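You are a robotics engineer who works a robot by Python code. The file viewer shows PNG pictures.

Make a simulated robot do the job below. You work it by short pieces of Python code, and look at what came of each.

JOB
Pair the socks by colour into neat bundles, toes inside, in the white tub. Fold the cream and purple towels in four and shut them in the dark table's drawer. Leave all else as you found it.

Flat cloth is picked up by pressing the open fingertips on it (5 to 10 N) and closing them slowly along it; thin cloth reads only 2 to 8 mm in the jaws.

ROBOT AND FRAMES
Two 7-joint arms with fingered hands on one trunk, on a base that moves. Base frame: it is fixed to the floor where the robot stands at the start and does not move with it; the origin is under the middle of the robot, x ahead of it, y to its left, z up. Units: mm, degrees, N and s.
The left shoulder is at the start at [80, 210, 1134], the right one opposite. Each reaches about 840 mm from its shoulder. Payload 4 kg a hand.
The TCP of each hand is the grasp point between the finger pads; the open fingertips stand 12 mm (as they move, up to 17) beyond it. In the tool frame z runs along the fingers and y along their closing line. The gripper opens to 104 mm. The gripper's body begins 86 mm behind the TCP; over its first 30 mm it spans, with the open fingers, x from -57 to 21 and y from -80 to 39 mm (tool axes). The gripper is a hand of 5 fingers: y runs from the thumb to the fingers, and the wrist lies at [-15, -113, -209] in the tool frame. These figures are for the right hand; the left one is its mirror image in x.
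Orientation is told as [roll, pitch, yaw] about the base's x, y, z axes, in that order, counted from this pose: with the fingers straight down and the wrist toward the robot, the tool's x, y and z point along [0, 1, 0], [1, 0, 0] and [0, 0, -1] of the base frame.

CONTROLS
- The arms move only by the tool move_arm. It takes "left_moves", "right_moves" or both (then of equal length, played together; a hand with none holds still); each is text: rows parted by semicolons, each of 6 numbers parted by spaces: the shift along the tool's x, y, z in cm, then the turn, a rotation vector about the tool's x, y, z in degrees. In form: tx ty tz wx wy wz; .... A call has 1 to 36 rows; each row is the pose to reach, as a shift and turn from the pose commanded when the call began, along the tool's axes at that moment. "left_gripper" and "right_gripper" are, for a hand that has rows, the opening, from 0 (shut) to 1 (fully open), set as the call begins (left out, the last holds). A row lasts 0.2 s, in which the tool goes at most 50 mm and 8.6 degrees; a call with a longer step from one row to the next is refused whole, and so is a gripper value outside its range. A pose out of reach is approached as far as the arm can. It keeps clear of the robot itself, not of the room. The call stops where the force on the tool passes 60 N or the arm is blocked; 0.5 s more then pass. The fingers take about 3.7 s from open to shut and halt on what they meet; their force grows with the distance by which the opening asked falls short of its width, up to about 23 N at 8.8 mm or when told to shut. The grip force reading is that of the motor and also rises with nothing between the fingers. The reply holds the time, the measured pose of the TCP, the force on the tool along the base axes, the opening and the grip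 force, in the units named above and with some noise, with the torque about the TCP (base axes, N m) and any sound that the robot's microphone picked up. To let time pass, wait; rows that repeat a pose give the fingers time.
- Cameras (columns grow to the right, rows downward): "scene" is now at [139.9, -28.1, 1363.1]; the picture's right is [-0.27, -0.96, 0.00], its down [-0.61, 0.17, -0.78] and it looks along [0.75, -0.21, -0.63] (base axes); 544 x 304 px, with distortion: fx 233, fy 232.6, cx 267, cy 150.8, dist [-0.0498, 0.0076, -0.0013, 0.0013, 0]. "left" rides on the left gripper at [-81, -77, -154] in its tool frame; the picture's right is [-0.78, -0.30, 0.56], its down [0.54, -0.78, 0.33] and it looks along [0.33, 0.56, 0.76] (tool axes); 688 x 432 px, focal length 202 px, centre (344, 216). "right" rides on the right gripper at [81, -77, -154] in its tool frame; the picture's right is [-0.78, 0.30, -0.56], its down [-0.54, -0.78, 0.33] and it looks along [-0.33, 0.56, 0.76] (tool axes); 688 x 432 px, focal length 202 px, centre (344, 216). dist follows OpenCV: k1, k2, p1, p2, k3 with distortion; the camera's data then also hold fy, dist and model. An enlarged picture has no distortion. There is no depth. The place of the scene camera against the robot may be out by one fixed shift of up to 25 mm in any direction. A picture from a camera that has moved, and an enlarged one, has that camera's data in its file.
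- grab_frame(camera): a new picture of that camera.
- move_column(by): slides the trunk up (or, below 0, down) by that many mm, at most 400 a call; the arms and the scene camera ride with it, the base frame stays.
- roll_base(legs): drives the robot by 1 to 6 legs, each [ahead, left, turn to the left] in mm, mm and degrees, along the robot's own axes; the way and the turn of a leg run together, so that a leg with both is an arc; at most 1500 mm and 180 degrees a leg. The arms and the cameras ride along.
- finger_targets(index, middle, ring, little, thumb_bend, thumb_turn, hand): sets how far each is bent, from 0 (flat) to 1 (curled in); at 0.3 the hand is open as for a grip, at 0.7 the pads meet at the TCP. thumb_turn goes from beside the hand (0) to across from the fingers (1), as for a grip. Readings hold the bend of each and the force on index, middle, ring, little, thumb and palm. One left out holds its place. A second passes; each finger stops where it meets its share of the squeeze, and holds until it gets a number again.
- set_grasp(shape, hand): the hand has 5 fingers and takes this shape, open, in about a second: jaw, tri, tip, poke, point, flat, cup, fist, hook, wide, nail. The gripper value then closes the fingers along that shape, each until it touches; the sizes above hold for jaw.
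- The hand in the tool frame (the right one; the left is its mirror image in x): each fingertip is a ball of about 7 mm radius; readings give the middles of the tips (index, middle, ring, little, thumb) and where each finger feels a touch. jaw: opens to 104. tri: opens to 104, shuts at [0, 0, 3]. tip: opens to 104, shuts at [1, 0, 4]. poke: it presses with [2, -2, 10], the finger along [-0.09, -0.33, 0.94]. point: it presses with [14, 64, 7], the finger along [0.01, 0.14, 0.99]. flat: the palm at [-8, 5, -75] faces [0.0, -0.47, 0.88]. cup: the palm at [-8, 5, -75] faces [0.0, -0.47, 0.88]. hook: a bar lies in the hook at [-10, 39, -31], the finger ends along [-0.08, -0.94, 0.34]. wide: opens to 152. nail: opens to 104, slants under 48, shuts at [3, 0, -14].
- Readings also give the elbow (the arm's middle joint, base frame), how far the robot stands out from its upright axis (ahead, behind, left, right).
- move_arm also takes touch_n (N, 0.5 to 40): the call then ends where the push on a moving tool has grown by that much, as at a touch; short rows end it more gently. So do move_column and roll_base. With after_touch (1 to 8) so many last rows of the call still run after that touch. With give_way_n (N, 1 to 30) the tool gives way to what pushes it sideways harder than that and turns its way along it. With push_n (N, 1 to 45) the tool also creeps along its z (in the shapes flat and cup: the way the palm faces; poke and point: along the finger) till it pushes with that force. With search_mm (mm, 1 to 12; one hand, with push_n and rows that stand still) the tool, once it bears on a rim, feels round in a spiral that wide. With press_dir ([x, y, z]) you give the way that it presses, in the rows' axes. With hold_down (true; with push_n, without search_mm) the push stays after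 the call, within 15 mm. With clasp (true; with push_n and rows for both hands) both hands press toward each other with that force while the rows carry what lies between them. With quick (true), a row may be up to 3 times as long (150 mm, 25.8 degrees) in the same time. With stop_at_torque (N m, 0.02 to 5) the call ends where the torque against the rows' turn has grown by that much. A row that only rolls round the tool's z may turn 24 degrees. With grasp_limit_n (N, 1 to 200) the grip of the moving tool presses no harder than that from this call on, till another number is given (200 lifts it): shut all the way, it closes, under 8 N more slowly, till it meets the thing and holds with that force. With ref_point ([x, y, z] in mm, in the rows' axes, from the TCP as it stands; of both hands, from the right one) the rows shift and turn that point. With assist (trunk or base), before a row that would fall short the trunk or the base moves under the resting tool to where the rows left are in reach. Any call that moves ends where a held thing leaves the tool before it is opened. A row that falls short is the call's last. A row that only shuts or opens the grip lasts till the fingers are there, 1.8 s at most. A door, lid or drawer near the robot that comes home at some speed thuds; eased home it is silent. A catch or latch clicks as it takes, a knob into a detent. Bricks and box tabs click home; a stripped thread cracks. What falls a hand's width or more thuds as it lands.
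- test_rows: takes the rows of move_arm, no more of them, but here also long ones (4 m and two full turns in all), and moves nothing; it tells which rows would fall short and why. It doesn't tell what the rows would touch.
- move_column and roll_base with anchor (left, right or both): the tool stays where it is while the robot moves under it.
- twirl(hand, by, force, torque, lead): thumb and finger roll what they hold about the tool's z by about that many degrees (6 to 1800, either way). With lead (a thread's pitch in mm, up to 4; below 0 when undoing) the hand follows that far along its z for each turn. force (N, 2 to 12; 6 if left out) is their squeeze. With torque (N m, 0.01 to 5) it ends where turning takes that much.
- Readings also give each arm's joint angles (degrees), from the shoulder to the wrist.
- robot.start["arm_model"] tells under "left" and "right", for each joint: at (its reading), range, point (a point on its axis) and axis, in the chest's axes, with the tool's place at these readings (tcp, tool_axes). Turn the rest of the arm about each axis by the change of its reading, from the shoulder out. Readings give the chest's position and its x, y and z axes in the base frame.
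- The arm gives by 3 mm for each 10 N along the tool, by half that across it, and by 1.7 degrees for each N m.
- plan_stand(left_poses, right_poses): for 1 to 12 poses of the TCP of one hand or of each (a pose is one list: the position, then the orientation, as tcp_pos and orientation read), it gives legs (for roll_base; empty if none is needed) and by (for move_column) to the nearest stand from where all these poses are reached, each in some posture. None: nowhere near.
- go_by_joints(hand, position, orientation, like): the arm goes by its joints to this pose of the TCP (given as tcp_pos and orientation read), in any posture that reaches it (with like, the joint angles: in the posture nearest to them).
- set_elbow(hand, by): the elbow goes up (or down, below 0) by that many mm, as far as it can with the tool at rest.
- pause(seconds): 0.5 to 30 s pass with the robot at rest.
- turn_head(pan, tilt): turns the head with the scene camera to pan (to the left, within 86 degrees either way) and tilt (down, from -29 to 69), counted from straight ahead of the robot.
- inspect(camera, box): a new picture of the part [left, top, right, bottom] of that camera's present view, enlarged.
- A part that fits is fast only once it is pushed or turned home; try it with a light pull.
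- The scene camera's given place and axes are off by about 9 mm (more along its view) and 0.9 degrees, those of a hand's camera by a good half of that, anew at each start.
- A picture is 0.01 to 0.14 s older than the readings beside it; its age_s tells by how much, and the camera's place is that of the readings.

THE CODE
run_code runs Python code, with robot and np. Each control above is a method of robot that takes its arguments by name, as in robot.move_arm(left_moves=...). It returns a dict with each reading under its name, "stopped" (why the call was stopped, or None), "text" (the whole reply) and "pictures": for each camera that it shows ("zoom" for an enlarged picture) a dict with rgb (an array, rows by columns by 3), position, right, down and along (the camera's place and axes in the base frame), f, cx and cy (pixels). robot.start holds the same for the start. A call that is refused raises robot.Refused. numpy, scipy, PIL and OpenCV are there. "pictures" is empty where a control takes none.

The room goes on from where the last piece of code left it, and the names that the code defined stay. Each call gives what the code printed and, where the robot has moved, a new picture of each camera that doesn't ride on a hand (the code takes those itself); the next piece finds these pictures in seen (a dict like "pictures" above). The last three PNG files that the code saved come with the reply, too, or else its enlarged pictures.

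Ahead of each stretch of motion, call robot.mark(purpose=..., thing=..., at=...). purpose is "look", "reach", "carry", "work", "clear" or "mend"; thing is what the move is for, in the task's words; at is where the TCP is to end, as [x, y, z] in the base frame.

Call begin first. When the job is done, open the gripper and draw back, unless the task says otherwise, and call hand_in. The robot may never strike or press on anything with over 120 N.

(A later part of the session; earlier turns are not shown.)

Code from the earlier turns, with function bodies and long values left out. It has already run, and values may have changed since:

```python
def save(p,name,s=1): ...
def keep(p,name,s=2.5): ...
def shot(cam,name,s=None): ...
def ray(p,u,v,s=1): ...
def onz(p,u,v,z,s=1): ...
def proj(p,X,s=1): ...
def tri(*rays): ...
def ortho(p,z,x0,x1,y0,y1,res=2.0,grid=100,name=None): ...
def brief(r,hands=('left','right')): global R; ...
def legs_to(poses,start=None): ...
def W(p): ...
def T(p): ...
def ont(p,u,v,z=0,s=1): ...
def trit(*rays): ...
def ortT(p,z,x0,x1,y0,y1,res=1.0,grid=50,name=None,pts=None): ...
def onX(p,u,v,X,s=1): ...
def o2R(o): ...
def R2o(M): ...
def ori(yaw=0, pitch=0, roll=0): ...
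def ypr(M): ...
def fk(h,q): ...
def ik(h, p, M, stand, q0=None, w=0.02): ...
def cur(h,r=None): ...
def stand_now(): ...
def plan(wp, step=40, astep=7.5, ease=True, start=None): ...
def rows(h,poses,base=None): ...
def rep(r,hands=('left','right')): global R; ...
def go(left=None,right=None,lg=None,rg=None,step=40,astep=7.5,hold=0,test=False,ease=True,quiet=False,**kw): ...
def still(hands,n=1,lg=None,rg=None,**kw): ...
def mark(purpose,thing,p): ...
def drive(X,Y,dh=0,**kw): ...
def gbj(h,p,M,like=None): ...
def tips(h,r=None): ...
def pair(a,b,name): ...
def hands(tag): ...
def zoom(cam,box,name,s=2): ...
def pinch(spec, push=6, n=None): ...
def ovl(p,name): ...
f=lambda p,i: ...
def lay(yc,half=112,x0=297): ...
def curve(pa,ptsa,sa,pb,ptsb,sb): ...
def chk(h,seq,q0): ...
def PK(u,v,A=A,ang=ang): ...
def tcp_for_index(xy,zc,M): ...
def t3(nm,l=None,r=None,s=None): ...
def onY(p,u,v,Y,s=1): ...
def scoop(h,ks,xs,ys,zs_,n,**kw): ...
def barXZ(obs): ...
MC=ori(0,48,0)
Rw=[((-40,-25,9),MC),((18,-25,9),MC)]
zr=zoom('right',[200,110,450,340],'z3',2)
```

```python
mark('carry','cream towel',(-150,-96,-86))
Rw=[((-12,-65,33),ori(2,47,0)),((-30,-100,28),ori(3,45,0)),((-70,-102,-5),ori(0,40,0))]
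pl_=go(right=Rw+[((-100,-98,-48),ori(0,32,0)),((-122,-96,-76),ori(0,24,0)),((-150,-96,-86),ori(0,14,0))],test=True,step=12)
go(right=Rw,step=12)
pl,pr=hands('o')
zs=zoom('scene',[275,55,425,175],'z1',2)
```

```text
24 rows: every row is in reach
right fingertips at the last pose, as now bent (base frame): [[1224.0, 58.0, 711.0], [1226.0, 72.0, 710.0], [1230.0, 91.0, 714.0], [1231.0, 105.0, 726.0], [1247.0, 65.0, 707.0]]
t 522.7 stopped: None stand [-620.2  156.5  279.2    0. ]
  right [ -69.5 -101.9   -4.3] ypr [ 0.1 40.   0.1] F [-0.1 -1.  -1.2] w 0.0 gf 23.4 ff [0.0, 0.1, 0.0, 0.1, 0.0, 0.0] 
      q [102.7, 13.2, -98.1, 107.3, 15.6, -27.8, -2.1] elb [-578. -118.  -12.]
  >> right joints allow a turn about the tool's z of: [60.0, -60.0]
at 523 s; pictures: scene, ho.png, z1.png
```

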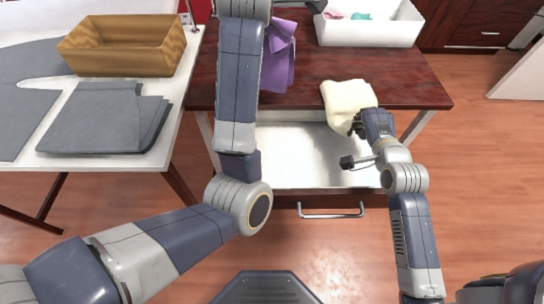

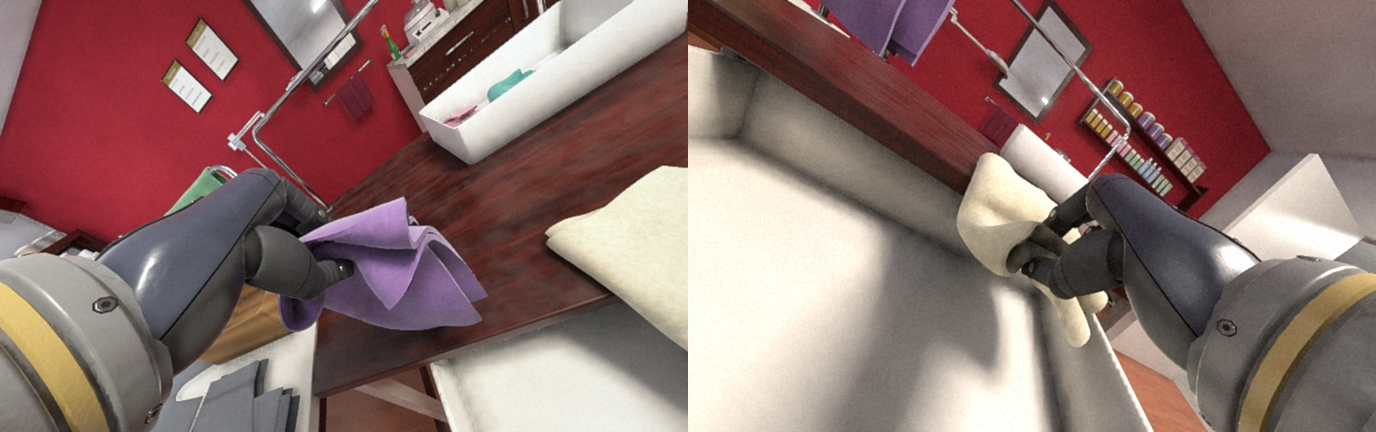

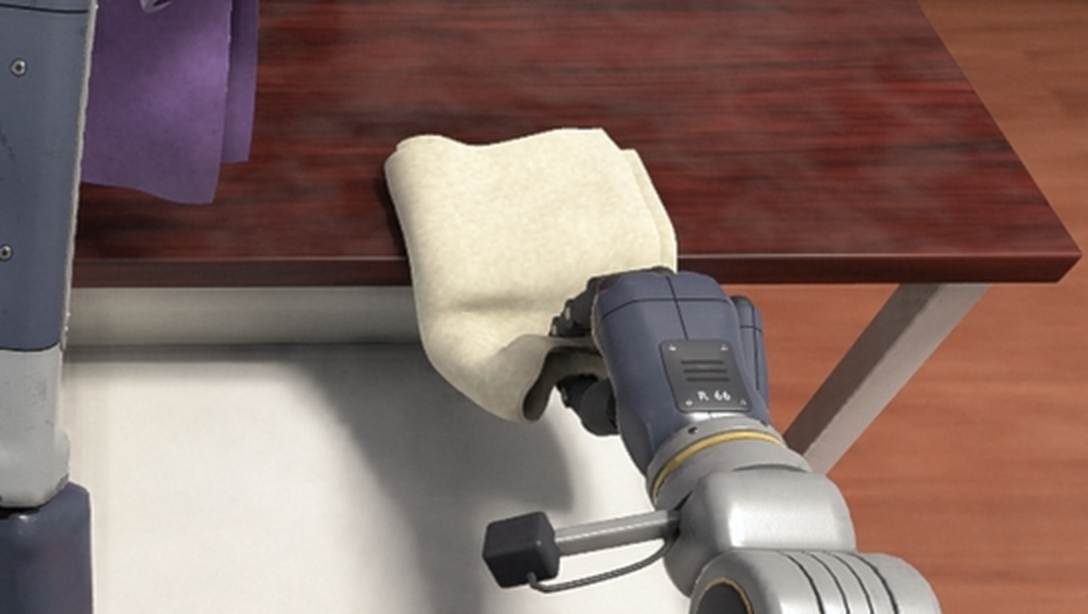

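```python
Rw=[((-97,-102,-48),ori(0,32,0)),((-122,-100,-74),ori(0,24,0)),((-140,-100,-80),ori(0,18,0))]
go(right=Rw,step=10)
pl,pr=hands('p')
zs=zoom('scene',[275,85,425,195],'z1',2)
zr=zoom('right',[180,100,450,380],'z3',2)
```

```text
t 525.8 stopped: None stand [-620.2  156.2  279.6    0. ]
  right [-140.6  -99.7  -80.2] ypr [ 0.1 18.1  0.1] F [ 0.6 -0.6 -0.2] w 0.0 gf 22.7 ff [0.0, 0.0, 0.0, 0.1, 0.0, 0.0] 
      q [98.7, 36.4, -111.9, 111.2, 8.6, -44.3, 30.7] elb [-590. -231.   43.]
  >> right joints allow a turn about the tool's z of: [70.0, -50.0]
at 526 s; pictures: scene, hp.png, z1.png, z3.png
```

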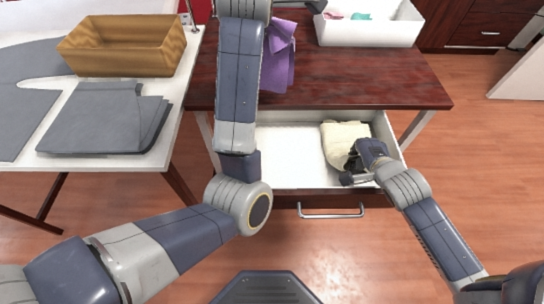

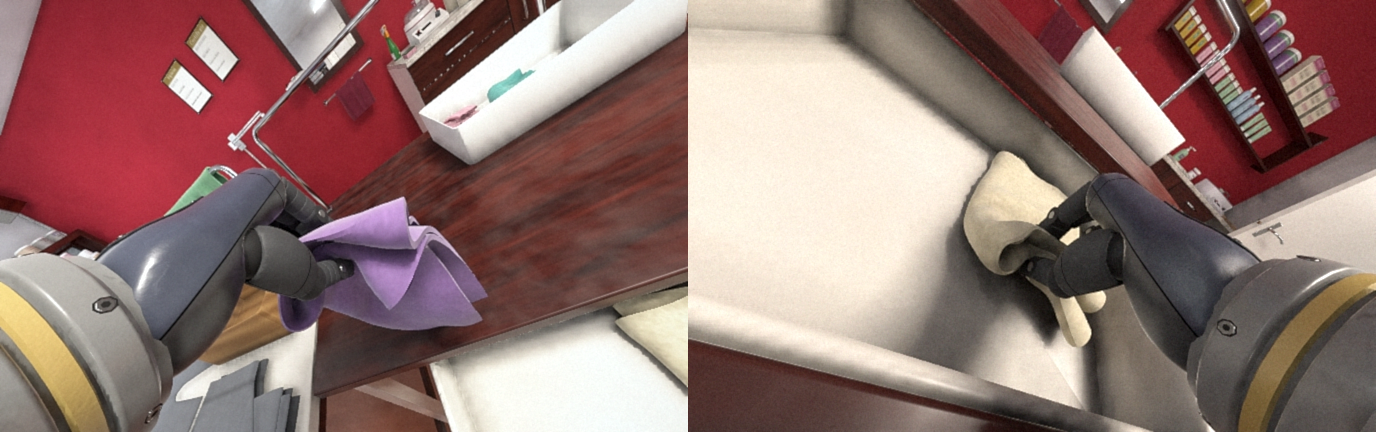

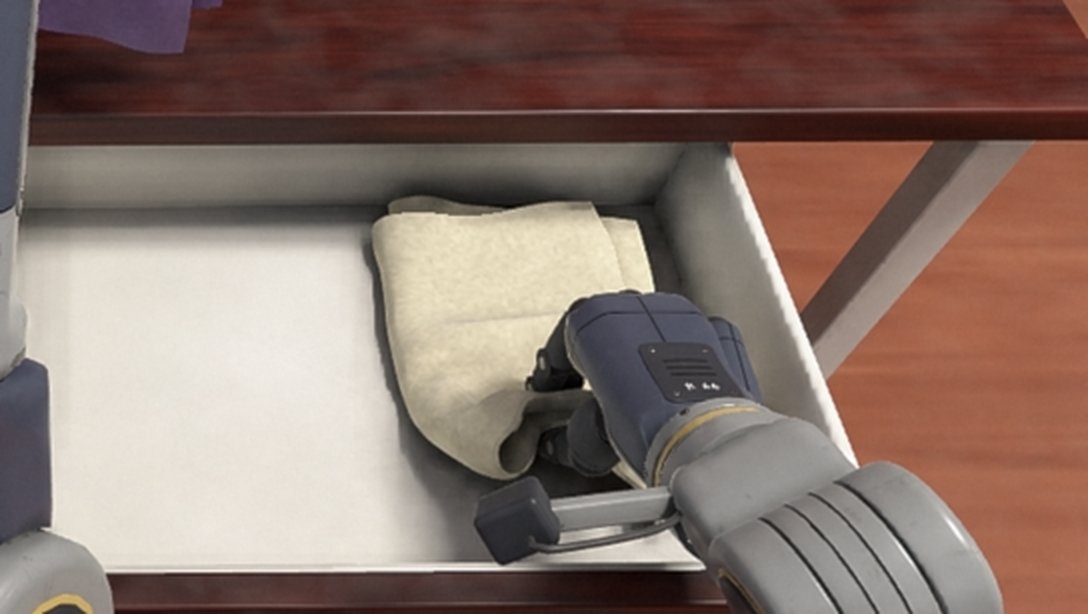

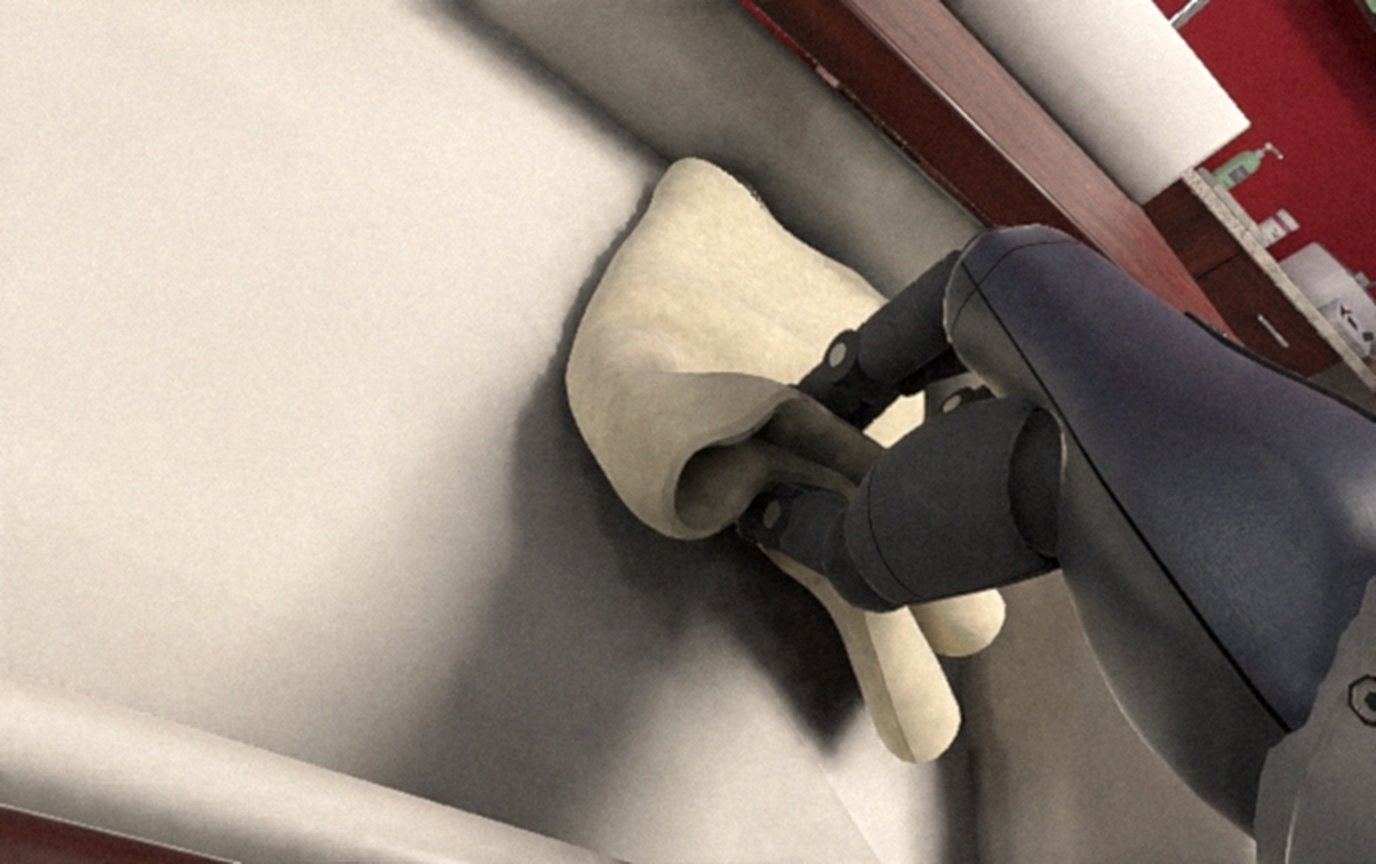

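```python
go(right=[((-153,-99,-86),ori(0,10,0))],step=7,astep=4,ease=False,quiet=True)
mark('clear','cream towel',(-165,-110,10))
go(right=[((-158,-99,-85),ori(0,6,0)),((-164,-99,-78),ori(0,2,0))],rg=0.42,step=2.2,astep=1.5,ease=False)
pl,pr=hands('q')
zr=zoom('right',[180,100,450,380],'z3',2)
zs=zoom('scene',[275,85,425,195],'z1',2)
```

```text
t 527.2 stopped: None stand [-620.2  156.3  279.6    0. ]
  >> right joints allow a turn about the tool's z of: [90.0, -40.0]
t 529.1 stopped: None stand [-620.1  156.2  279.5    0. ]
  right [-164.2  -99.4  -78.5] ypr [-0.2  2.3  0.2] F [ 0.1  0.2 -0.1] w 44.5 gf 0.0 ff [0.0, 0.0, 0.0, 0.0, 0.0, 0.0] 
      q [84.7, 41.8, -98.9, 111.9, 23.9, -65.3, 29.1] elb [-544. -256.   58.]
  >> right joints allow a turn about the tool's z of: [80.0, -210.0]
at 529 s; pictures: scene, hq.png, z3.png, z1.png
```

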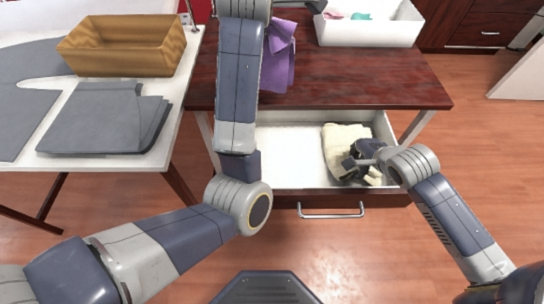

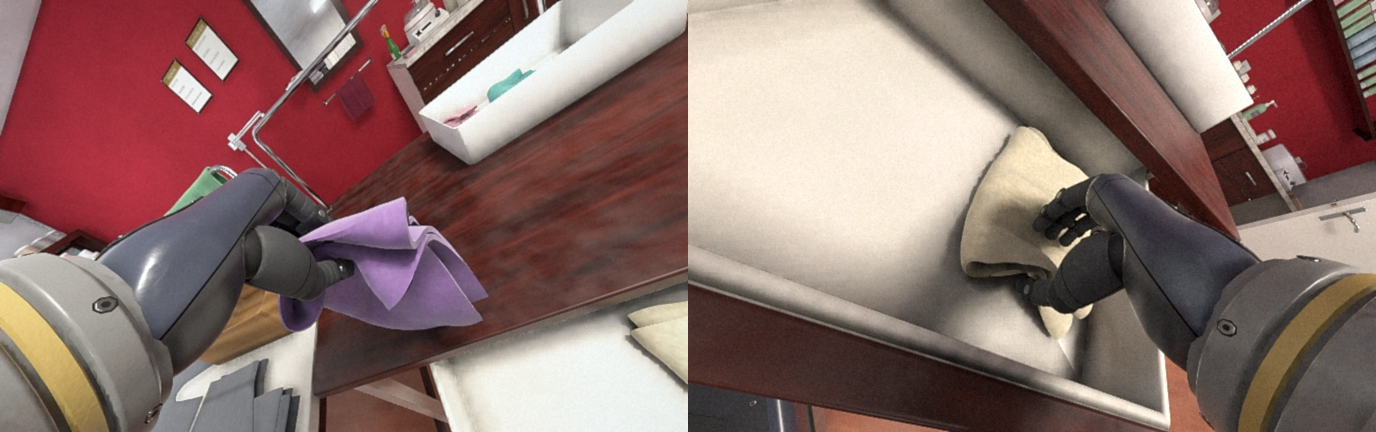

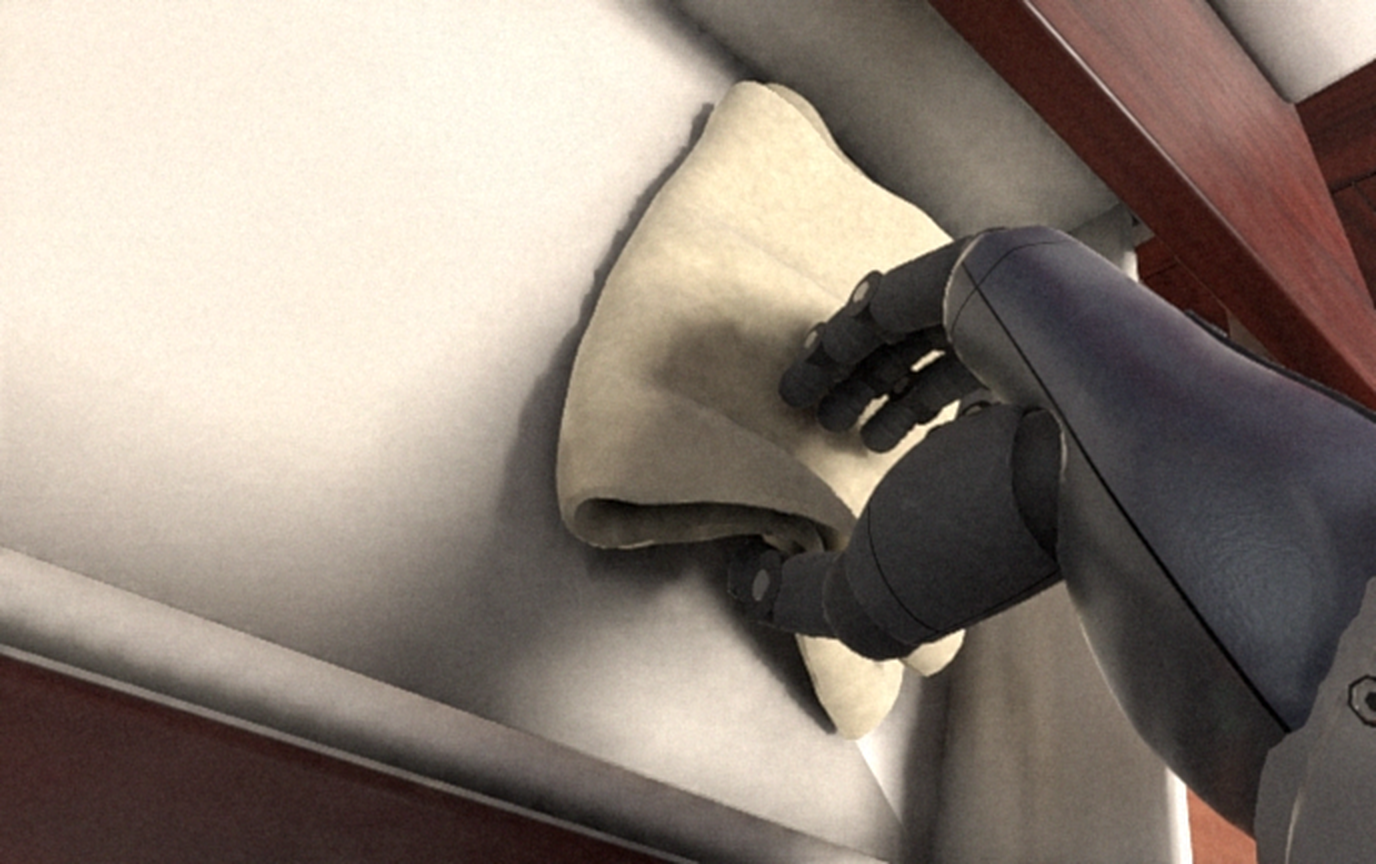

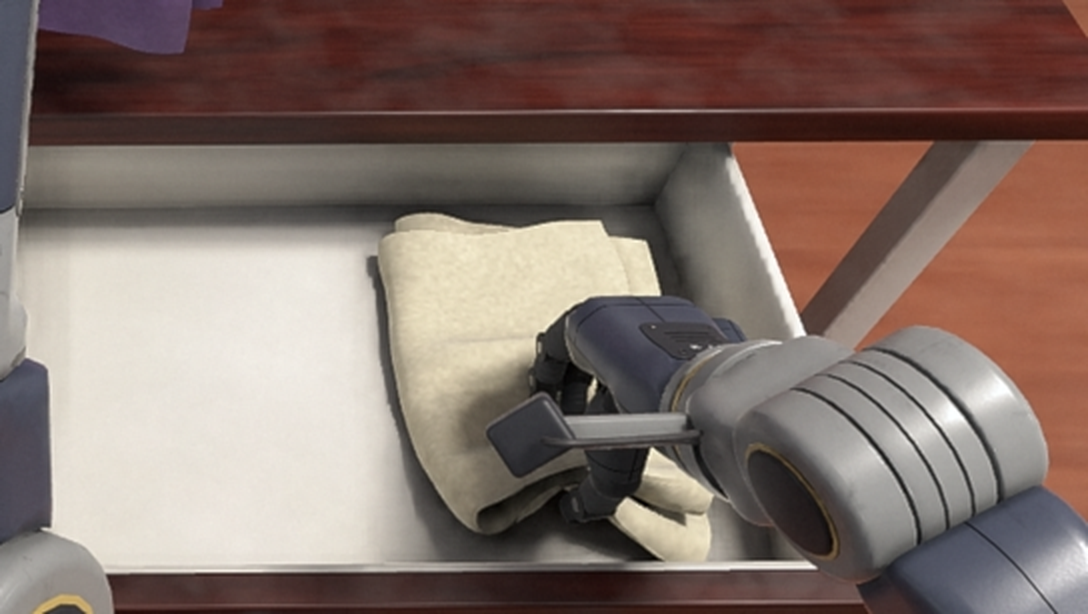

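```python
mark('clear','cream towel',(-200,-105,45))
Rw=[((-171,-99,-62),ori(0,0,0)),((-177,-100,-25),ori(0,2,0)),((-215,-105,50),ori(0,15,0))]
Lw=[((40,150,215),ori(0,24,0)),((62,125,212),ori(2,24,0)),((68,108,192),ori(4,26,0))]
pl_=go(Lw,Rw,test=True,step=14)
go(Lw,Rw,step=14)
pl,pr=hands('r')
zs=zoom('scene',[245,55,425,195],'z1',2)
zr=zoom('right',[130,100,450,400],'z3',2)
```

```text
13 rows: every row is in reach
left fingertips at the last pose, as now bent (base frame): [[1022.0, -152.0, 989.0], [1026.0, -170.0, 989.0], [1027.0, -186.0, 996.0], [1041.0, -198.0, 1002.0], [1044.0, -155.0, 980.0]]
right fingertips at the last pose, as now bent (base frame): [[1268.0, 68.0, 853.0], [1267.0, 85.0, 853.0], [1266.0, 101.0, 857.0], [1266.0, 116.0, 869.0], [1325.0, 78.0, 839.0]]
t 532.2 stopped: None stand [-620.3  156.2  279.     0. ]
  left [ 67.6 108.2 191.3] ypr [ 4.2 25.7 -0.2] F [ 0.7 -1.7  0.8] w 0.0 gf 22.9 ff [0.0, 0.0, 0.0, 0.0, 0.1, 0.0] 
      q [-40.1, 65.7, 16.1, 63.2, -43.3, -68.4, 22.8] elb [-343.  192.  138.]
  right [-213.7 -104.4   49.9] ypr [ 0.3 14.9  0. ] F [ 0.1  0.4 -0.6] w 44.5 gf 0.0 ff [0.0, 0.1, 0.0, 0.1, 0.0, 0.1] 
      q [98.3, 46.4, -93.6, 136.6, 30.0, -71.9, 28.1] elb [-594. -265.   73.]
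  >> left joints allow a turn about the tool's z of: [110.0, -60.0] | right joints allow a turn about the tool's z of: [50.0, -230.0]
at 533 s; pictures: scene, hr.png, z1.png, z3.png
```

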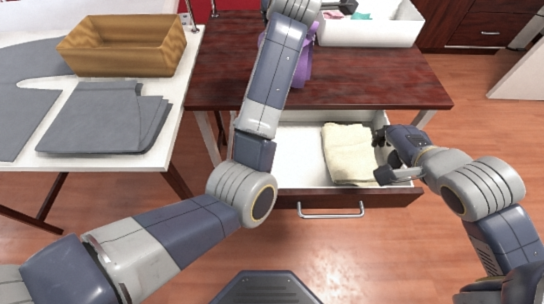

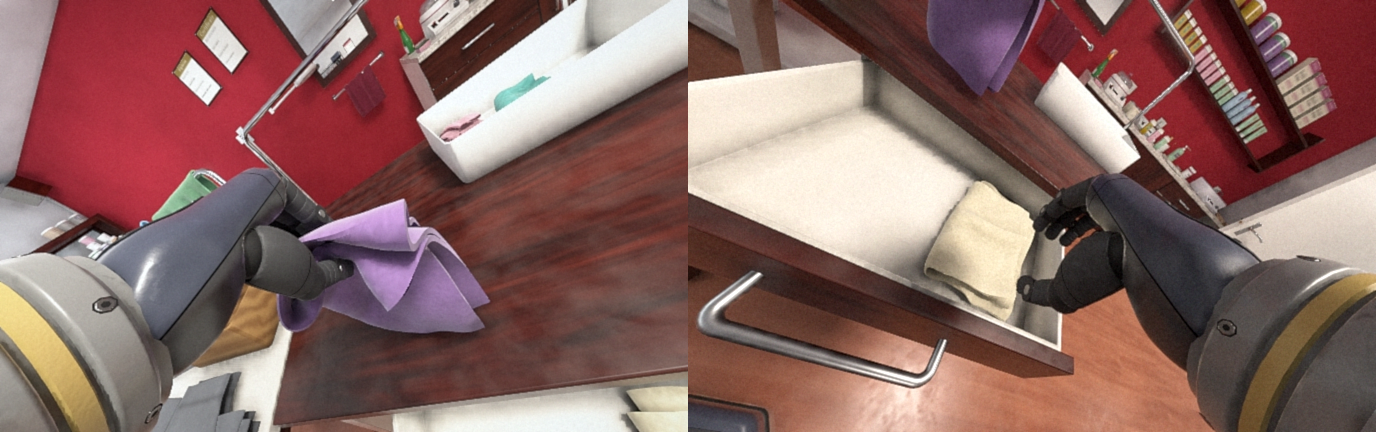

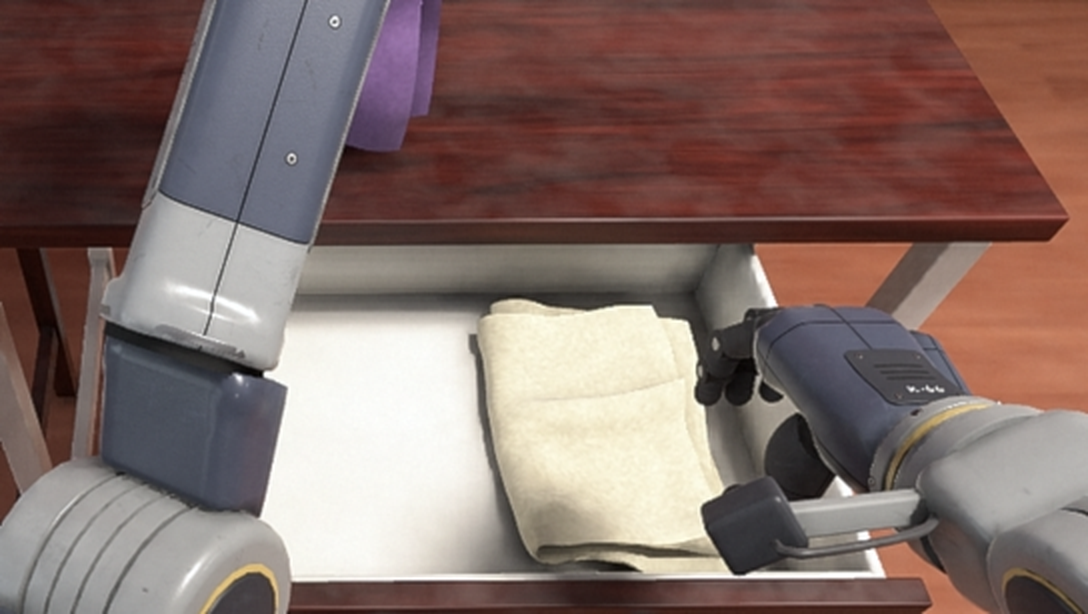

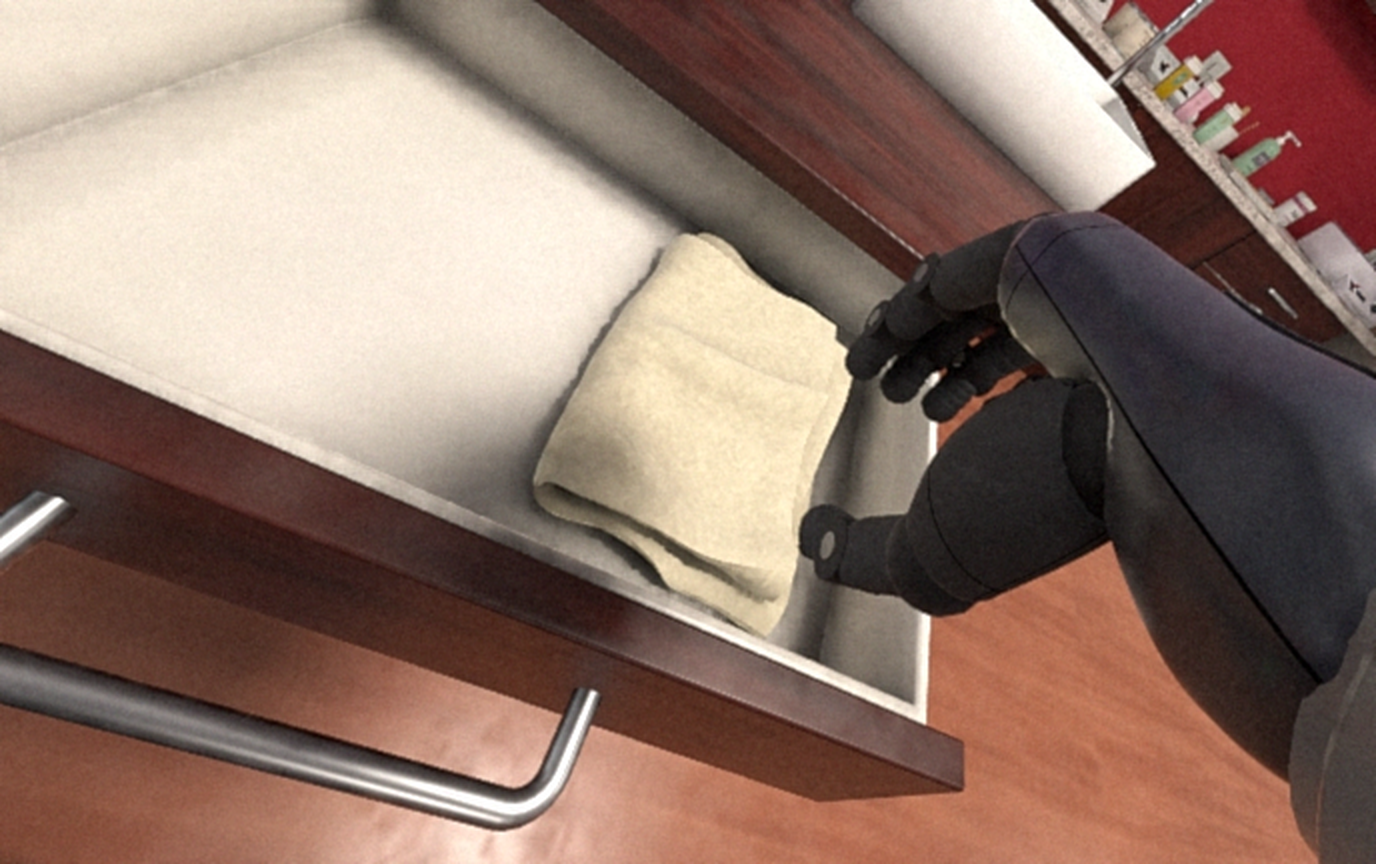

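```python
Lw=[((116,107,197),ori(4,28,0)),((112,107,180),ori(4,30,0)),((60,106,128),ori(4,34,0)),((-5,105,62),ori(3,40,0)),((-65,104,0),ori(2,40,0))]
Rw=[((-245,-90,55),ori(0,25,0)),((-275,-75,52),ori(0,35,0)),((-315,-45,35),ori(0,46,0)),((-342,-15,-15),ori(0,58,0)),((-340,-2,-68),ori(0,66,0))]
pl_=go(Lw,Rw,test=True,step=16)
st=stand_now(); chk('right',Rw,R['right_joint angles'])
```

```text
24 rows: right hand would fall short: row 5, 6, 7, 8, 9, 10, 11, 12, 13, 14, 15, 16, 17, 18, 19, 20, 21, 22, 23, 24 (row 5: the arm would meet the robot's body; short by 17.0 mm and 5.0 degrees; another posture of the arm reaches the last pose; with assist the robot looks for a place from which the rows are in reach)
left fingertips at the last pose, as now bent (base frame): [[1154.0, -137.0, 799.0], [1156.0, -156.0, 799.0], [1158.0, -171.0, 807.0], [1174.0, -184.0, 809.0], [1172.0, -142.0, 785.0]]
right fingertips at the last pose, as now bent (base frame): [[1415.0, -23.0, 756.0], [1414.0, -7.0, 756.0], [1416.0, 10.0, 758.0], [1425.0, 26.0, 764.0], [1440.0, -15.0, 702.0]]
right [-245  -90   55] [ 0. 25.  0.] [ 104.   77. -123.  144.   -3.  -48.   74.] 6.3 elb [-627. -338.  220.] wr [-432. -110.  193.]
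right [-275  -75   52] [ 0. 35.  0.] [ 104.   83. -144.  144.  -44.  -48.  103.] 21.1 elb [-623. -344.  255.] wr [-467. -105.  160.]
right [-315  -45   35] [ 0. 46.  0.] [ 104.   80. -144.  144.  -43.  -45.   99.] 77.1 elb [-623. -342.  239.] wr [-465.  -99.  158.]
right [-342  -15  -15] [ 0. 58.  0.] [ 104.   73. -144.  143.  -36.  -43.   86.] 138.8 elb [-621. -336.  203.] wr [-461.  -86.  154.]
right [-340   -2  -68] [ 0. 66.  0.] [ 104.   66. -144.  127.  -59.  -25.  104.] 174.2 elb [-619. -326.  171.] wr [-428. -111.   83.]
at 533 s; pictures: scene
```

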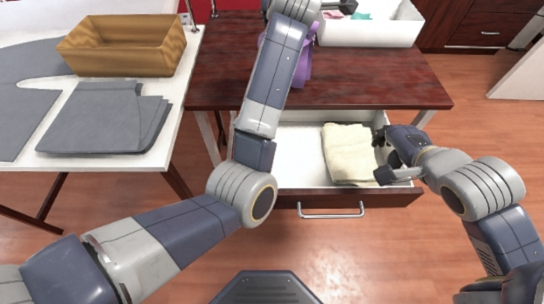

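```python
mark('carry','purple towel',(-153,102,-86))
pl_=go(Lw,test=True,step=16)
go(Lw,step=16)
pl,pr=hands('s')
zs=zoom('scene',[225,55,365,165],'z1',2)
zr=zoom('right',[130,0,380,200],'z3',2)
```

```text
22 rows: every row is in reach
left fingertips at the last pose, as now bent (base frame): [[1154.0, -137.0, 799.0], [1156.0, -156.0, 799.0], [1158.0, -171.0, 807.0], [1174.0, -184.0, 809.0], [1172.0, -142.0, 785.0]]
t 537.6 stopped: None stand [-621.1  156.4  279.     0. ]
  left [-64.4 103.8   0.4] ypr [ 2.5 40.  -0.2] F [-1.2 -0.6 -0.8] w 0.0 gf 23.4 ff [0.0, 0.0, 0.0, 0.1, 0.0, 0.0] 
      q [-52.9, 19.2, 10.0, 86.6, -63.2, -52.8, 58.9] elb [-497.  302.  -11.]
  >> left joints allow a turn about the tool's z of: [260.0, -140.0]
at 538 s; pictures: scene, hs.png, z1.png, z3.png
```

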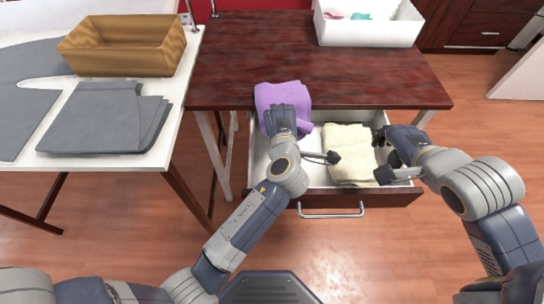

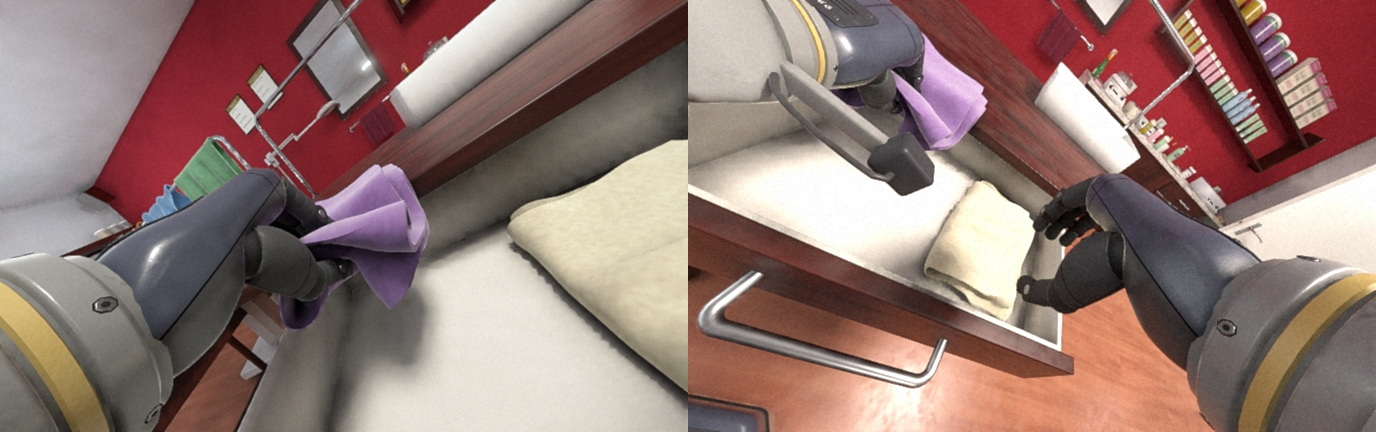

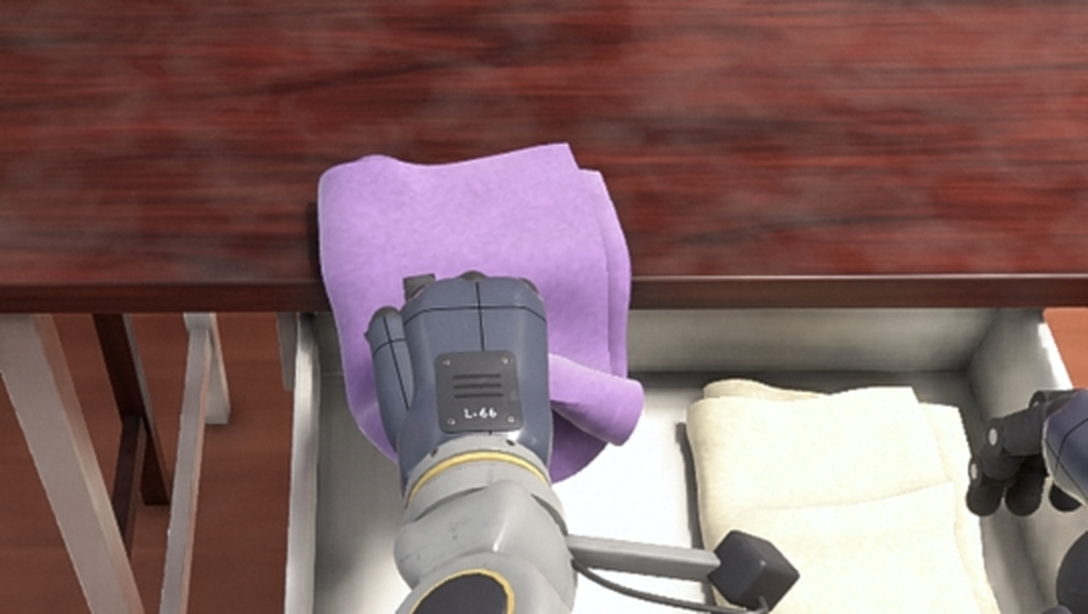

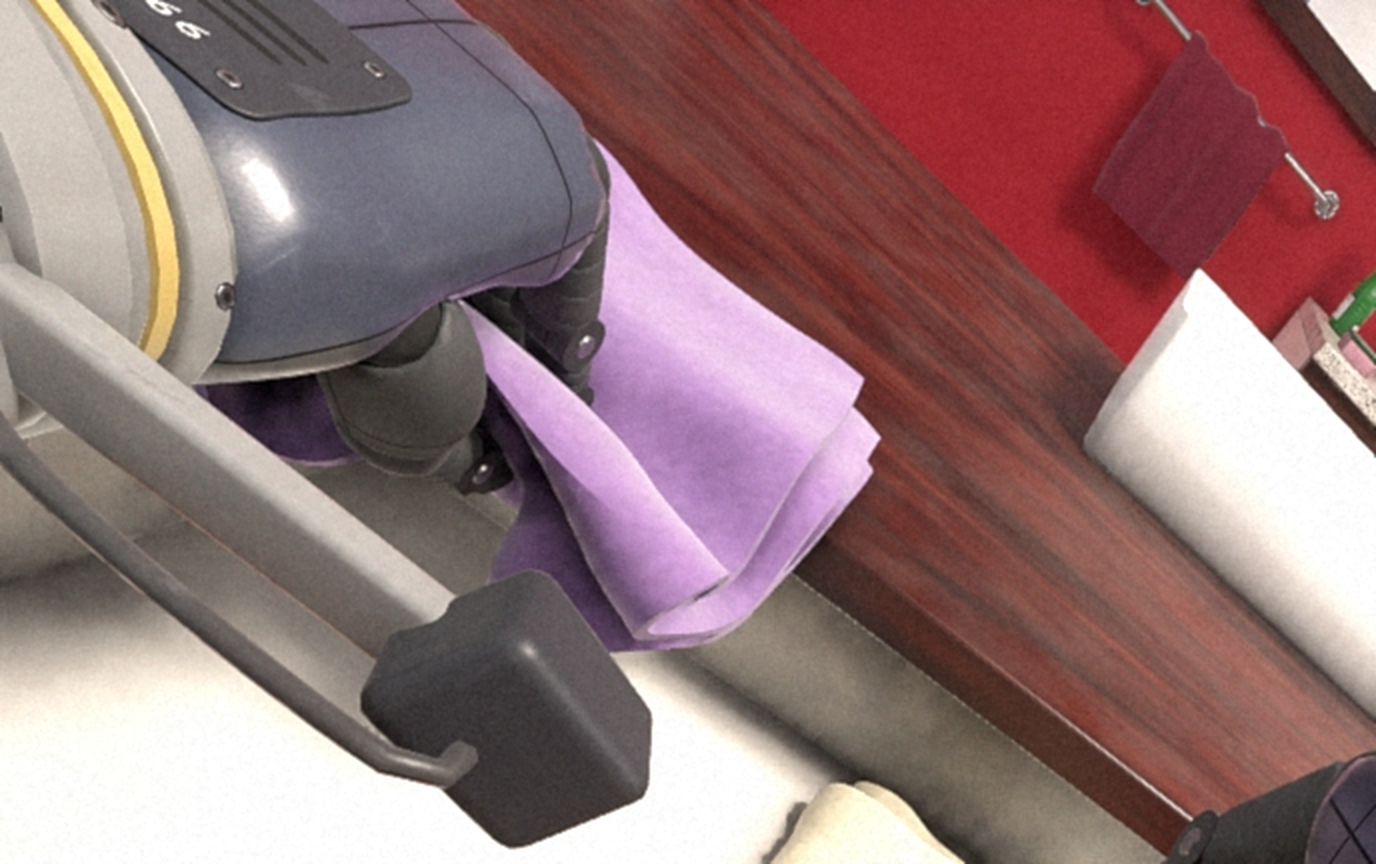

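```python
Lw=[((-92,92,-42),ori(2,30,0)),((-116,90,-68),ori(1,21,0)),((-132,92,-76),ori(0,15,0))]
pl_=go(Lw,test=True,step=10)
go(Lw,step=10)
pl,pr=hands('t')
zs=zoom('scene',[225,90,385,200],'z1',2)
zl=zoom('left',[250,110,560,380],'z2',2)
```

```text
13 rows: every row is in reach
left fingertips at the last pose, as now bent (base frame): [[1221.0, -120.0, 720.0], [1223.0, -139.0, 719.0], [1221.0, -155.0, 726.0], [1234.0, -168.0, 735.0], [1243.0, -125.0, 716.0]]
t 540.5 stopped: None stand [-621.2  156.3  279.     0. ]
  left [-131.8   92.2  -76. ] ypr [-0.3 15.1  0.4] F [ 2.1  0.4 -1. ] w 0.0 gf 22.8 ff [0.0, 0.1, 0.0, 0.0, 0.0, 0.0] 
      q [-55.7, 19.0, 11.6, 88.6, -39.8, -68.7, 44.7] elb [-501.  299.  -11.]
  >> left joints allow a turn about the tool's z of: [220.0, -140.0]
at 542 s; pictures: scene, ht.png, z1.png, z2.png
```

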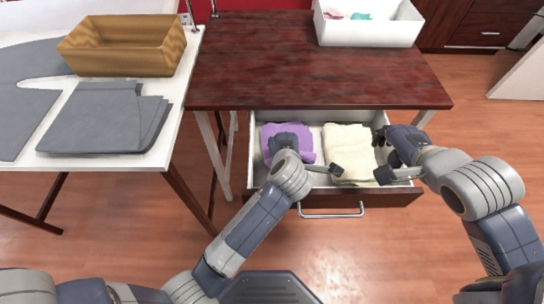

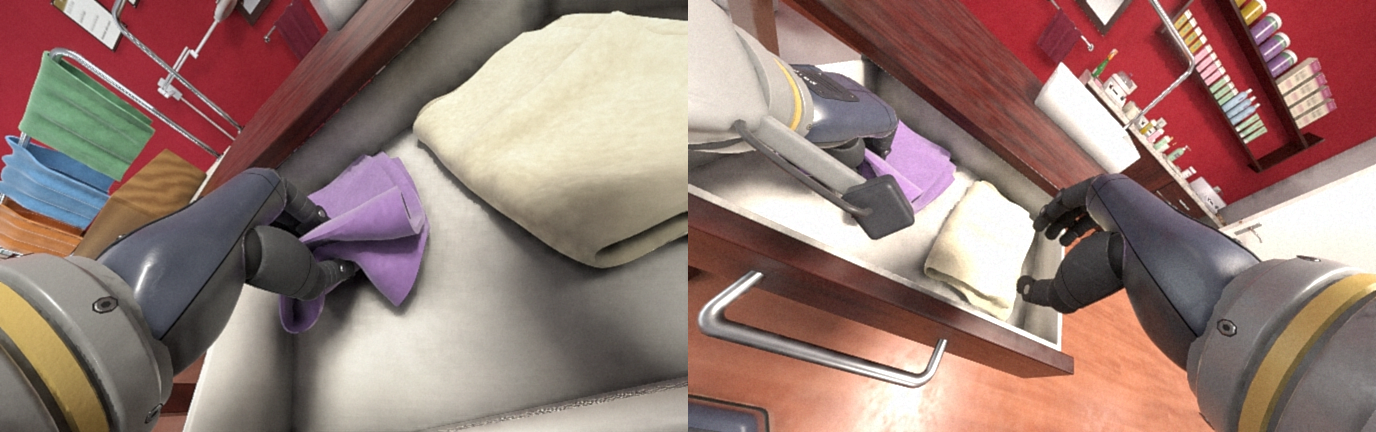

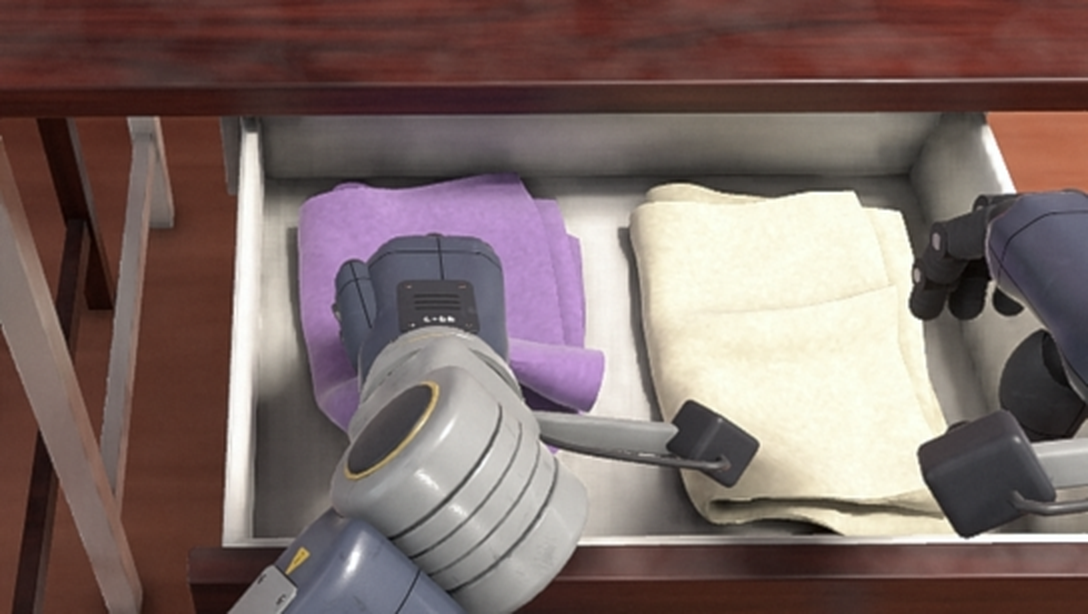

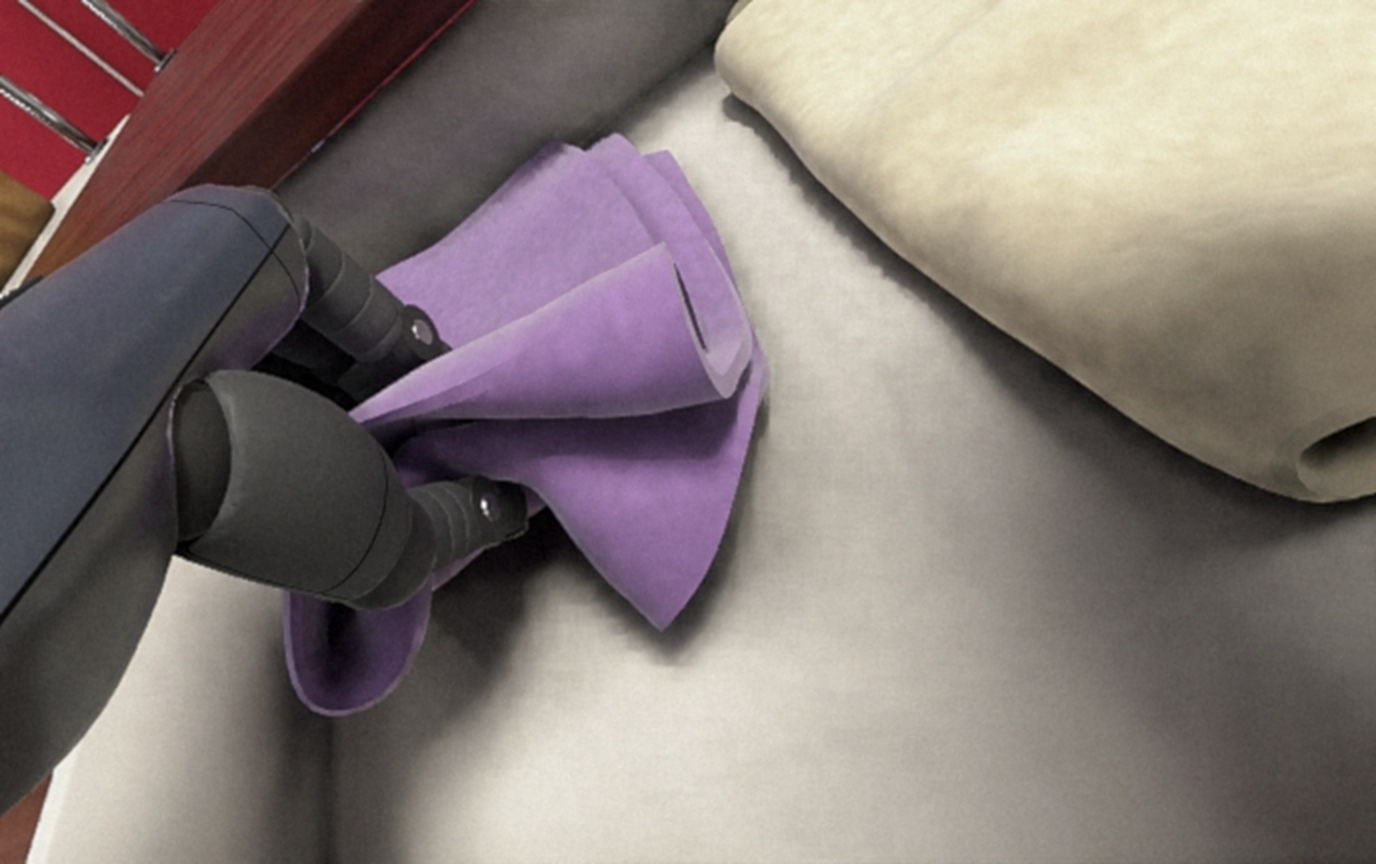

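```python
Lw=[((-139,93,-80),ori(0,10,0)),((-150,92,-77),ori(0,2,0)),((-172,90,-68),ori(0,-10,0)),((-196,88,-57),ori(0,-20,0))]
pl_=go(Lw,test=True,step=5.5,astep=3,ease=False)
mark('clear','purple towel',Lw[-1][0])
go(Lw[:1],step=4,astep=3,ease=False,quiet=True)
go(Lw[1:],lg=0.52,step=5.5,astep=3,ease=False)
pl,pr=hands('u')
zs=zoom('scene',[225,90,385,200],'z1',2)
zl=zoom('left',[230,60,600,380],'z2',2)
```

```text
14 rows: every row is in reach
left fingertips at the last pose, as now bent (base frame): [[1289.0, -111.0, 735.0], [1291.0, -130.0, 736.0], [1285.0, -146.0, 739.0], [1290.0, -160.0, 753.0], [1310.0, -116.0, 744.0]]
t 542.5 stopped: None stand [-621.1  156.3  279.     0. ]
  >> left joints allow a turn about the tool's z of: [210.0, -140.0]
t 545.6 stopped: None stand [-621.1  156.2  279.2    0. ]
  left [-195.6   87.4  -57.1] ypr [  0.4 -19.7   0. ] F [ 0.   0.2 -1. ] w 54.2 gf 0.0 ff [0.1, 0.0, 0.1, 0.0, 0.0, 0.1] 
      q [-54.0, 35.5, 19.9, 84.1, -22.1, -102.2, 28.9] elb [-455.  235.   24.]
  >> left joints allow a turn about the tool's z of: [150.0, -90.0]
at 546 s; pictures: scene, hu.png, z1.png, z2.png
```

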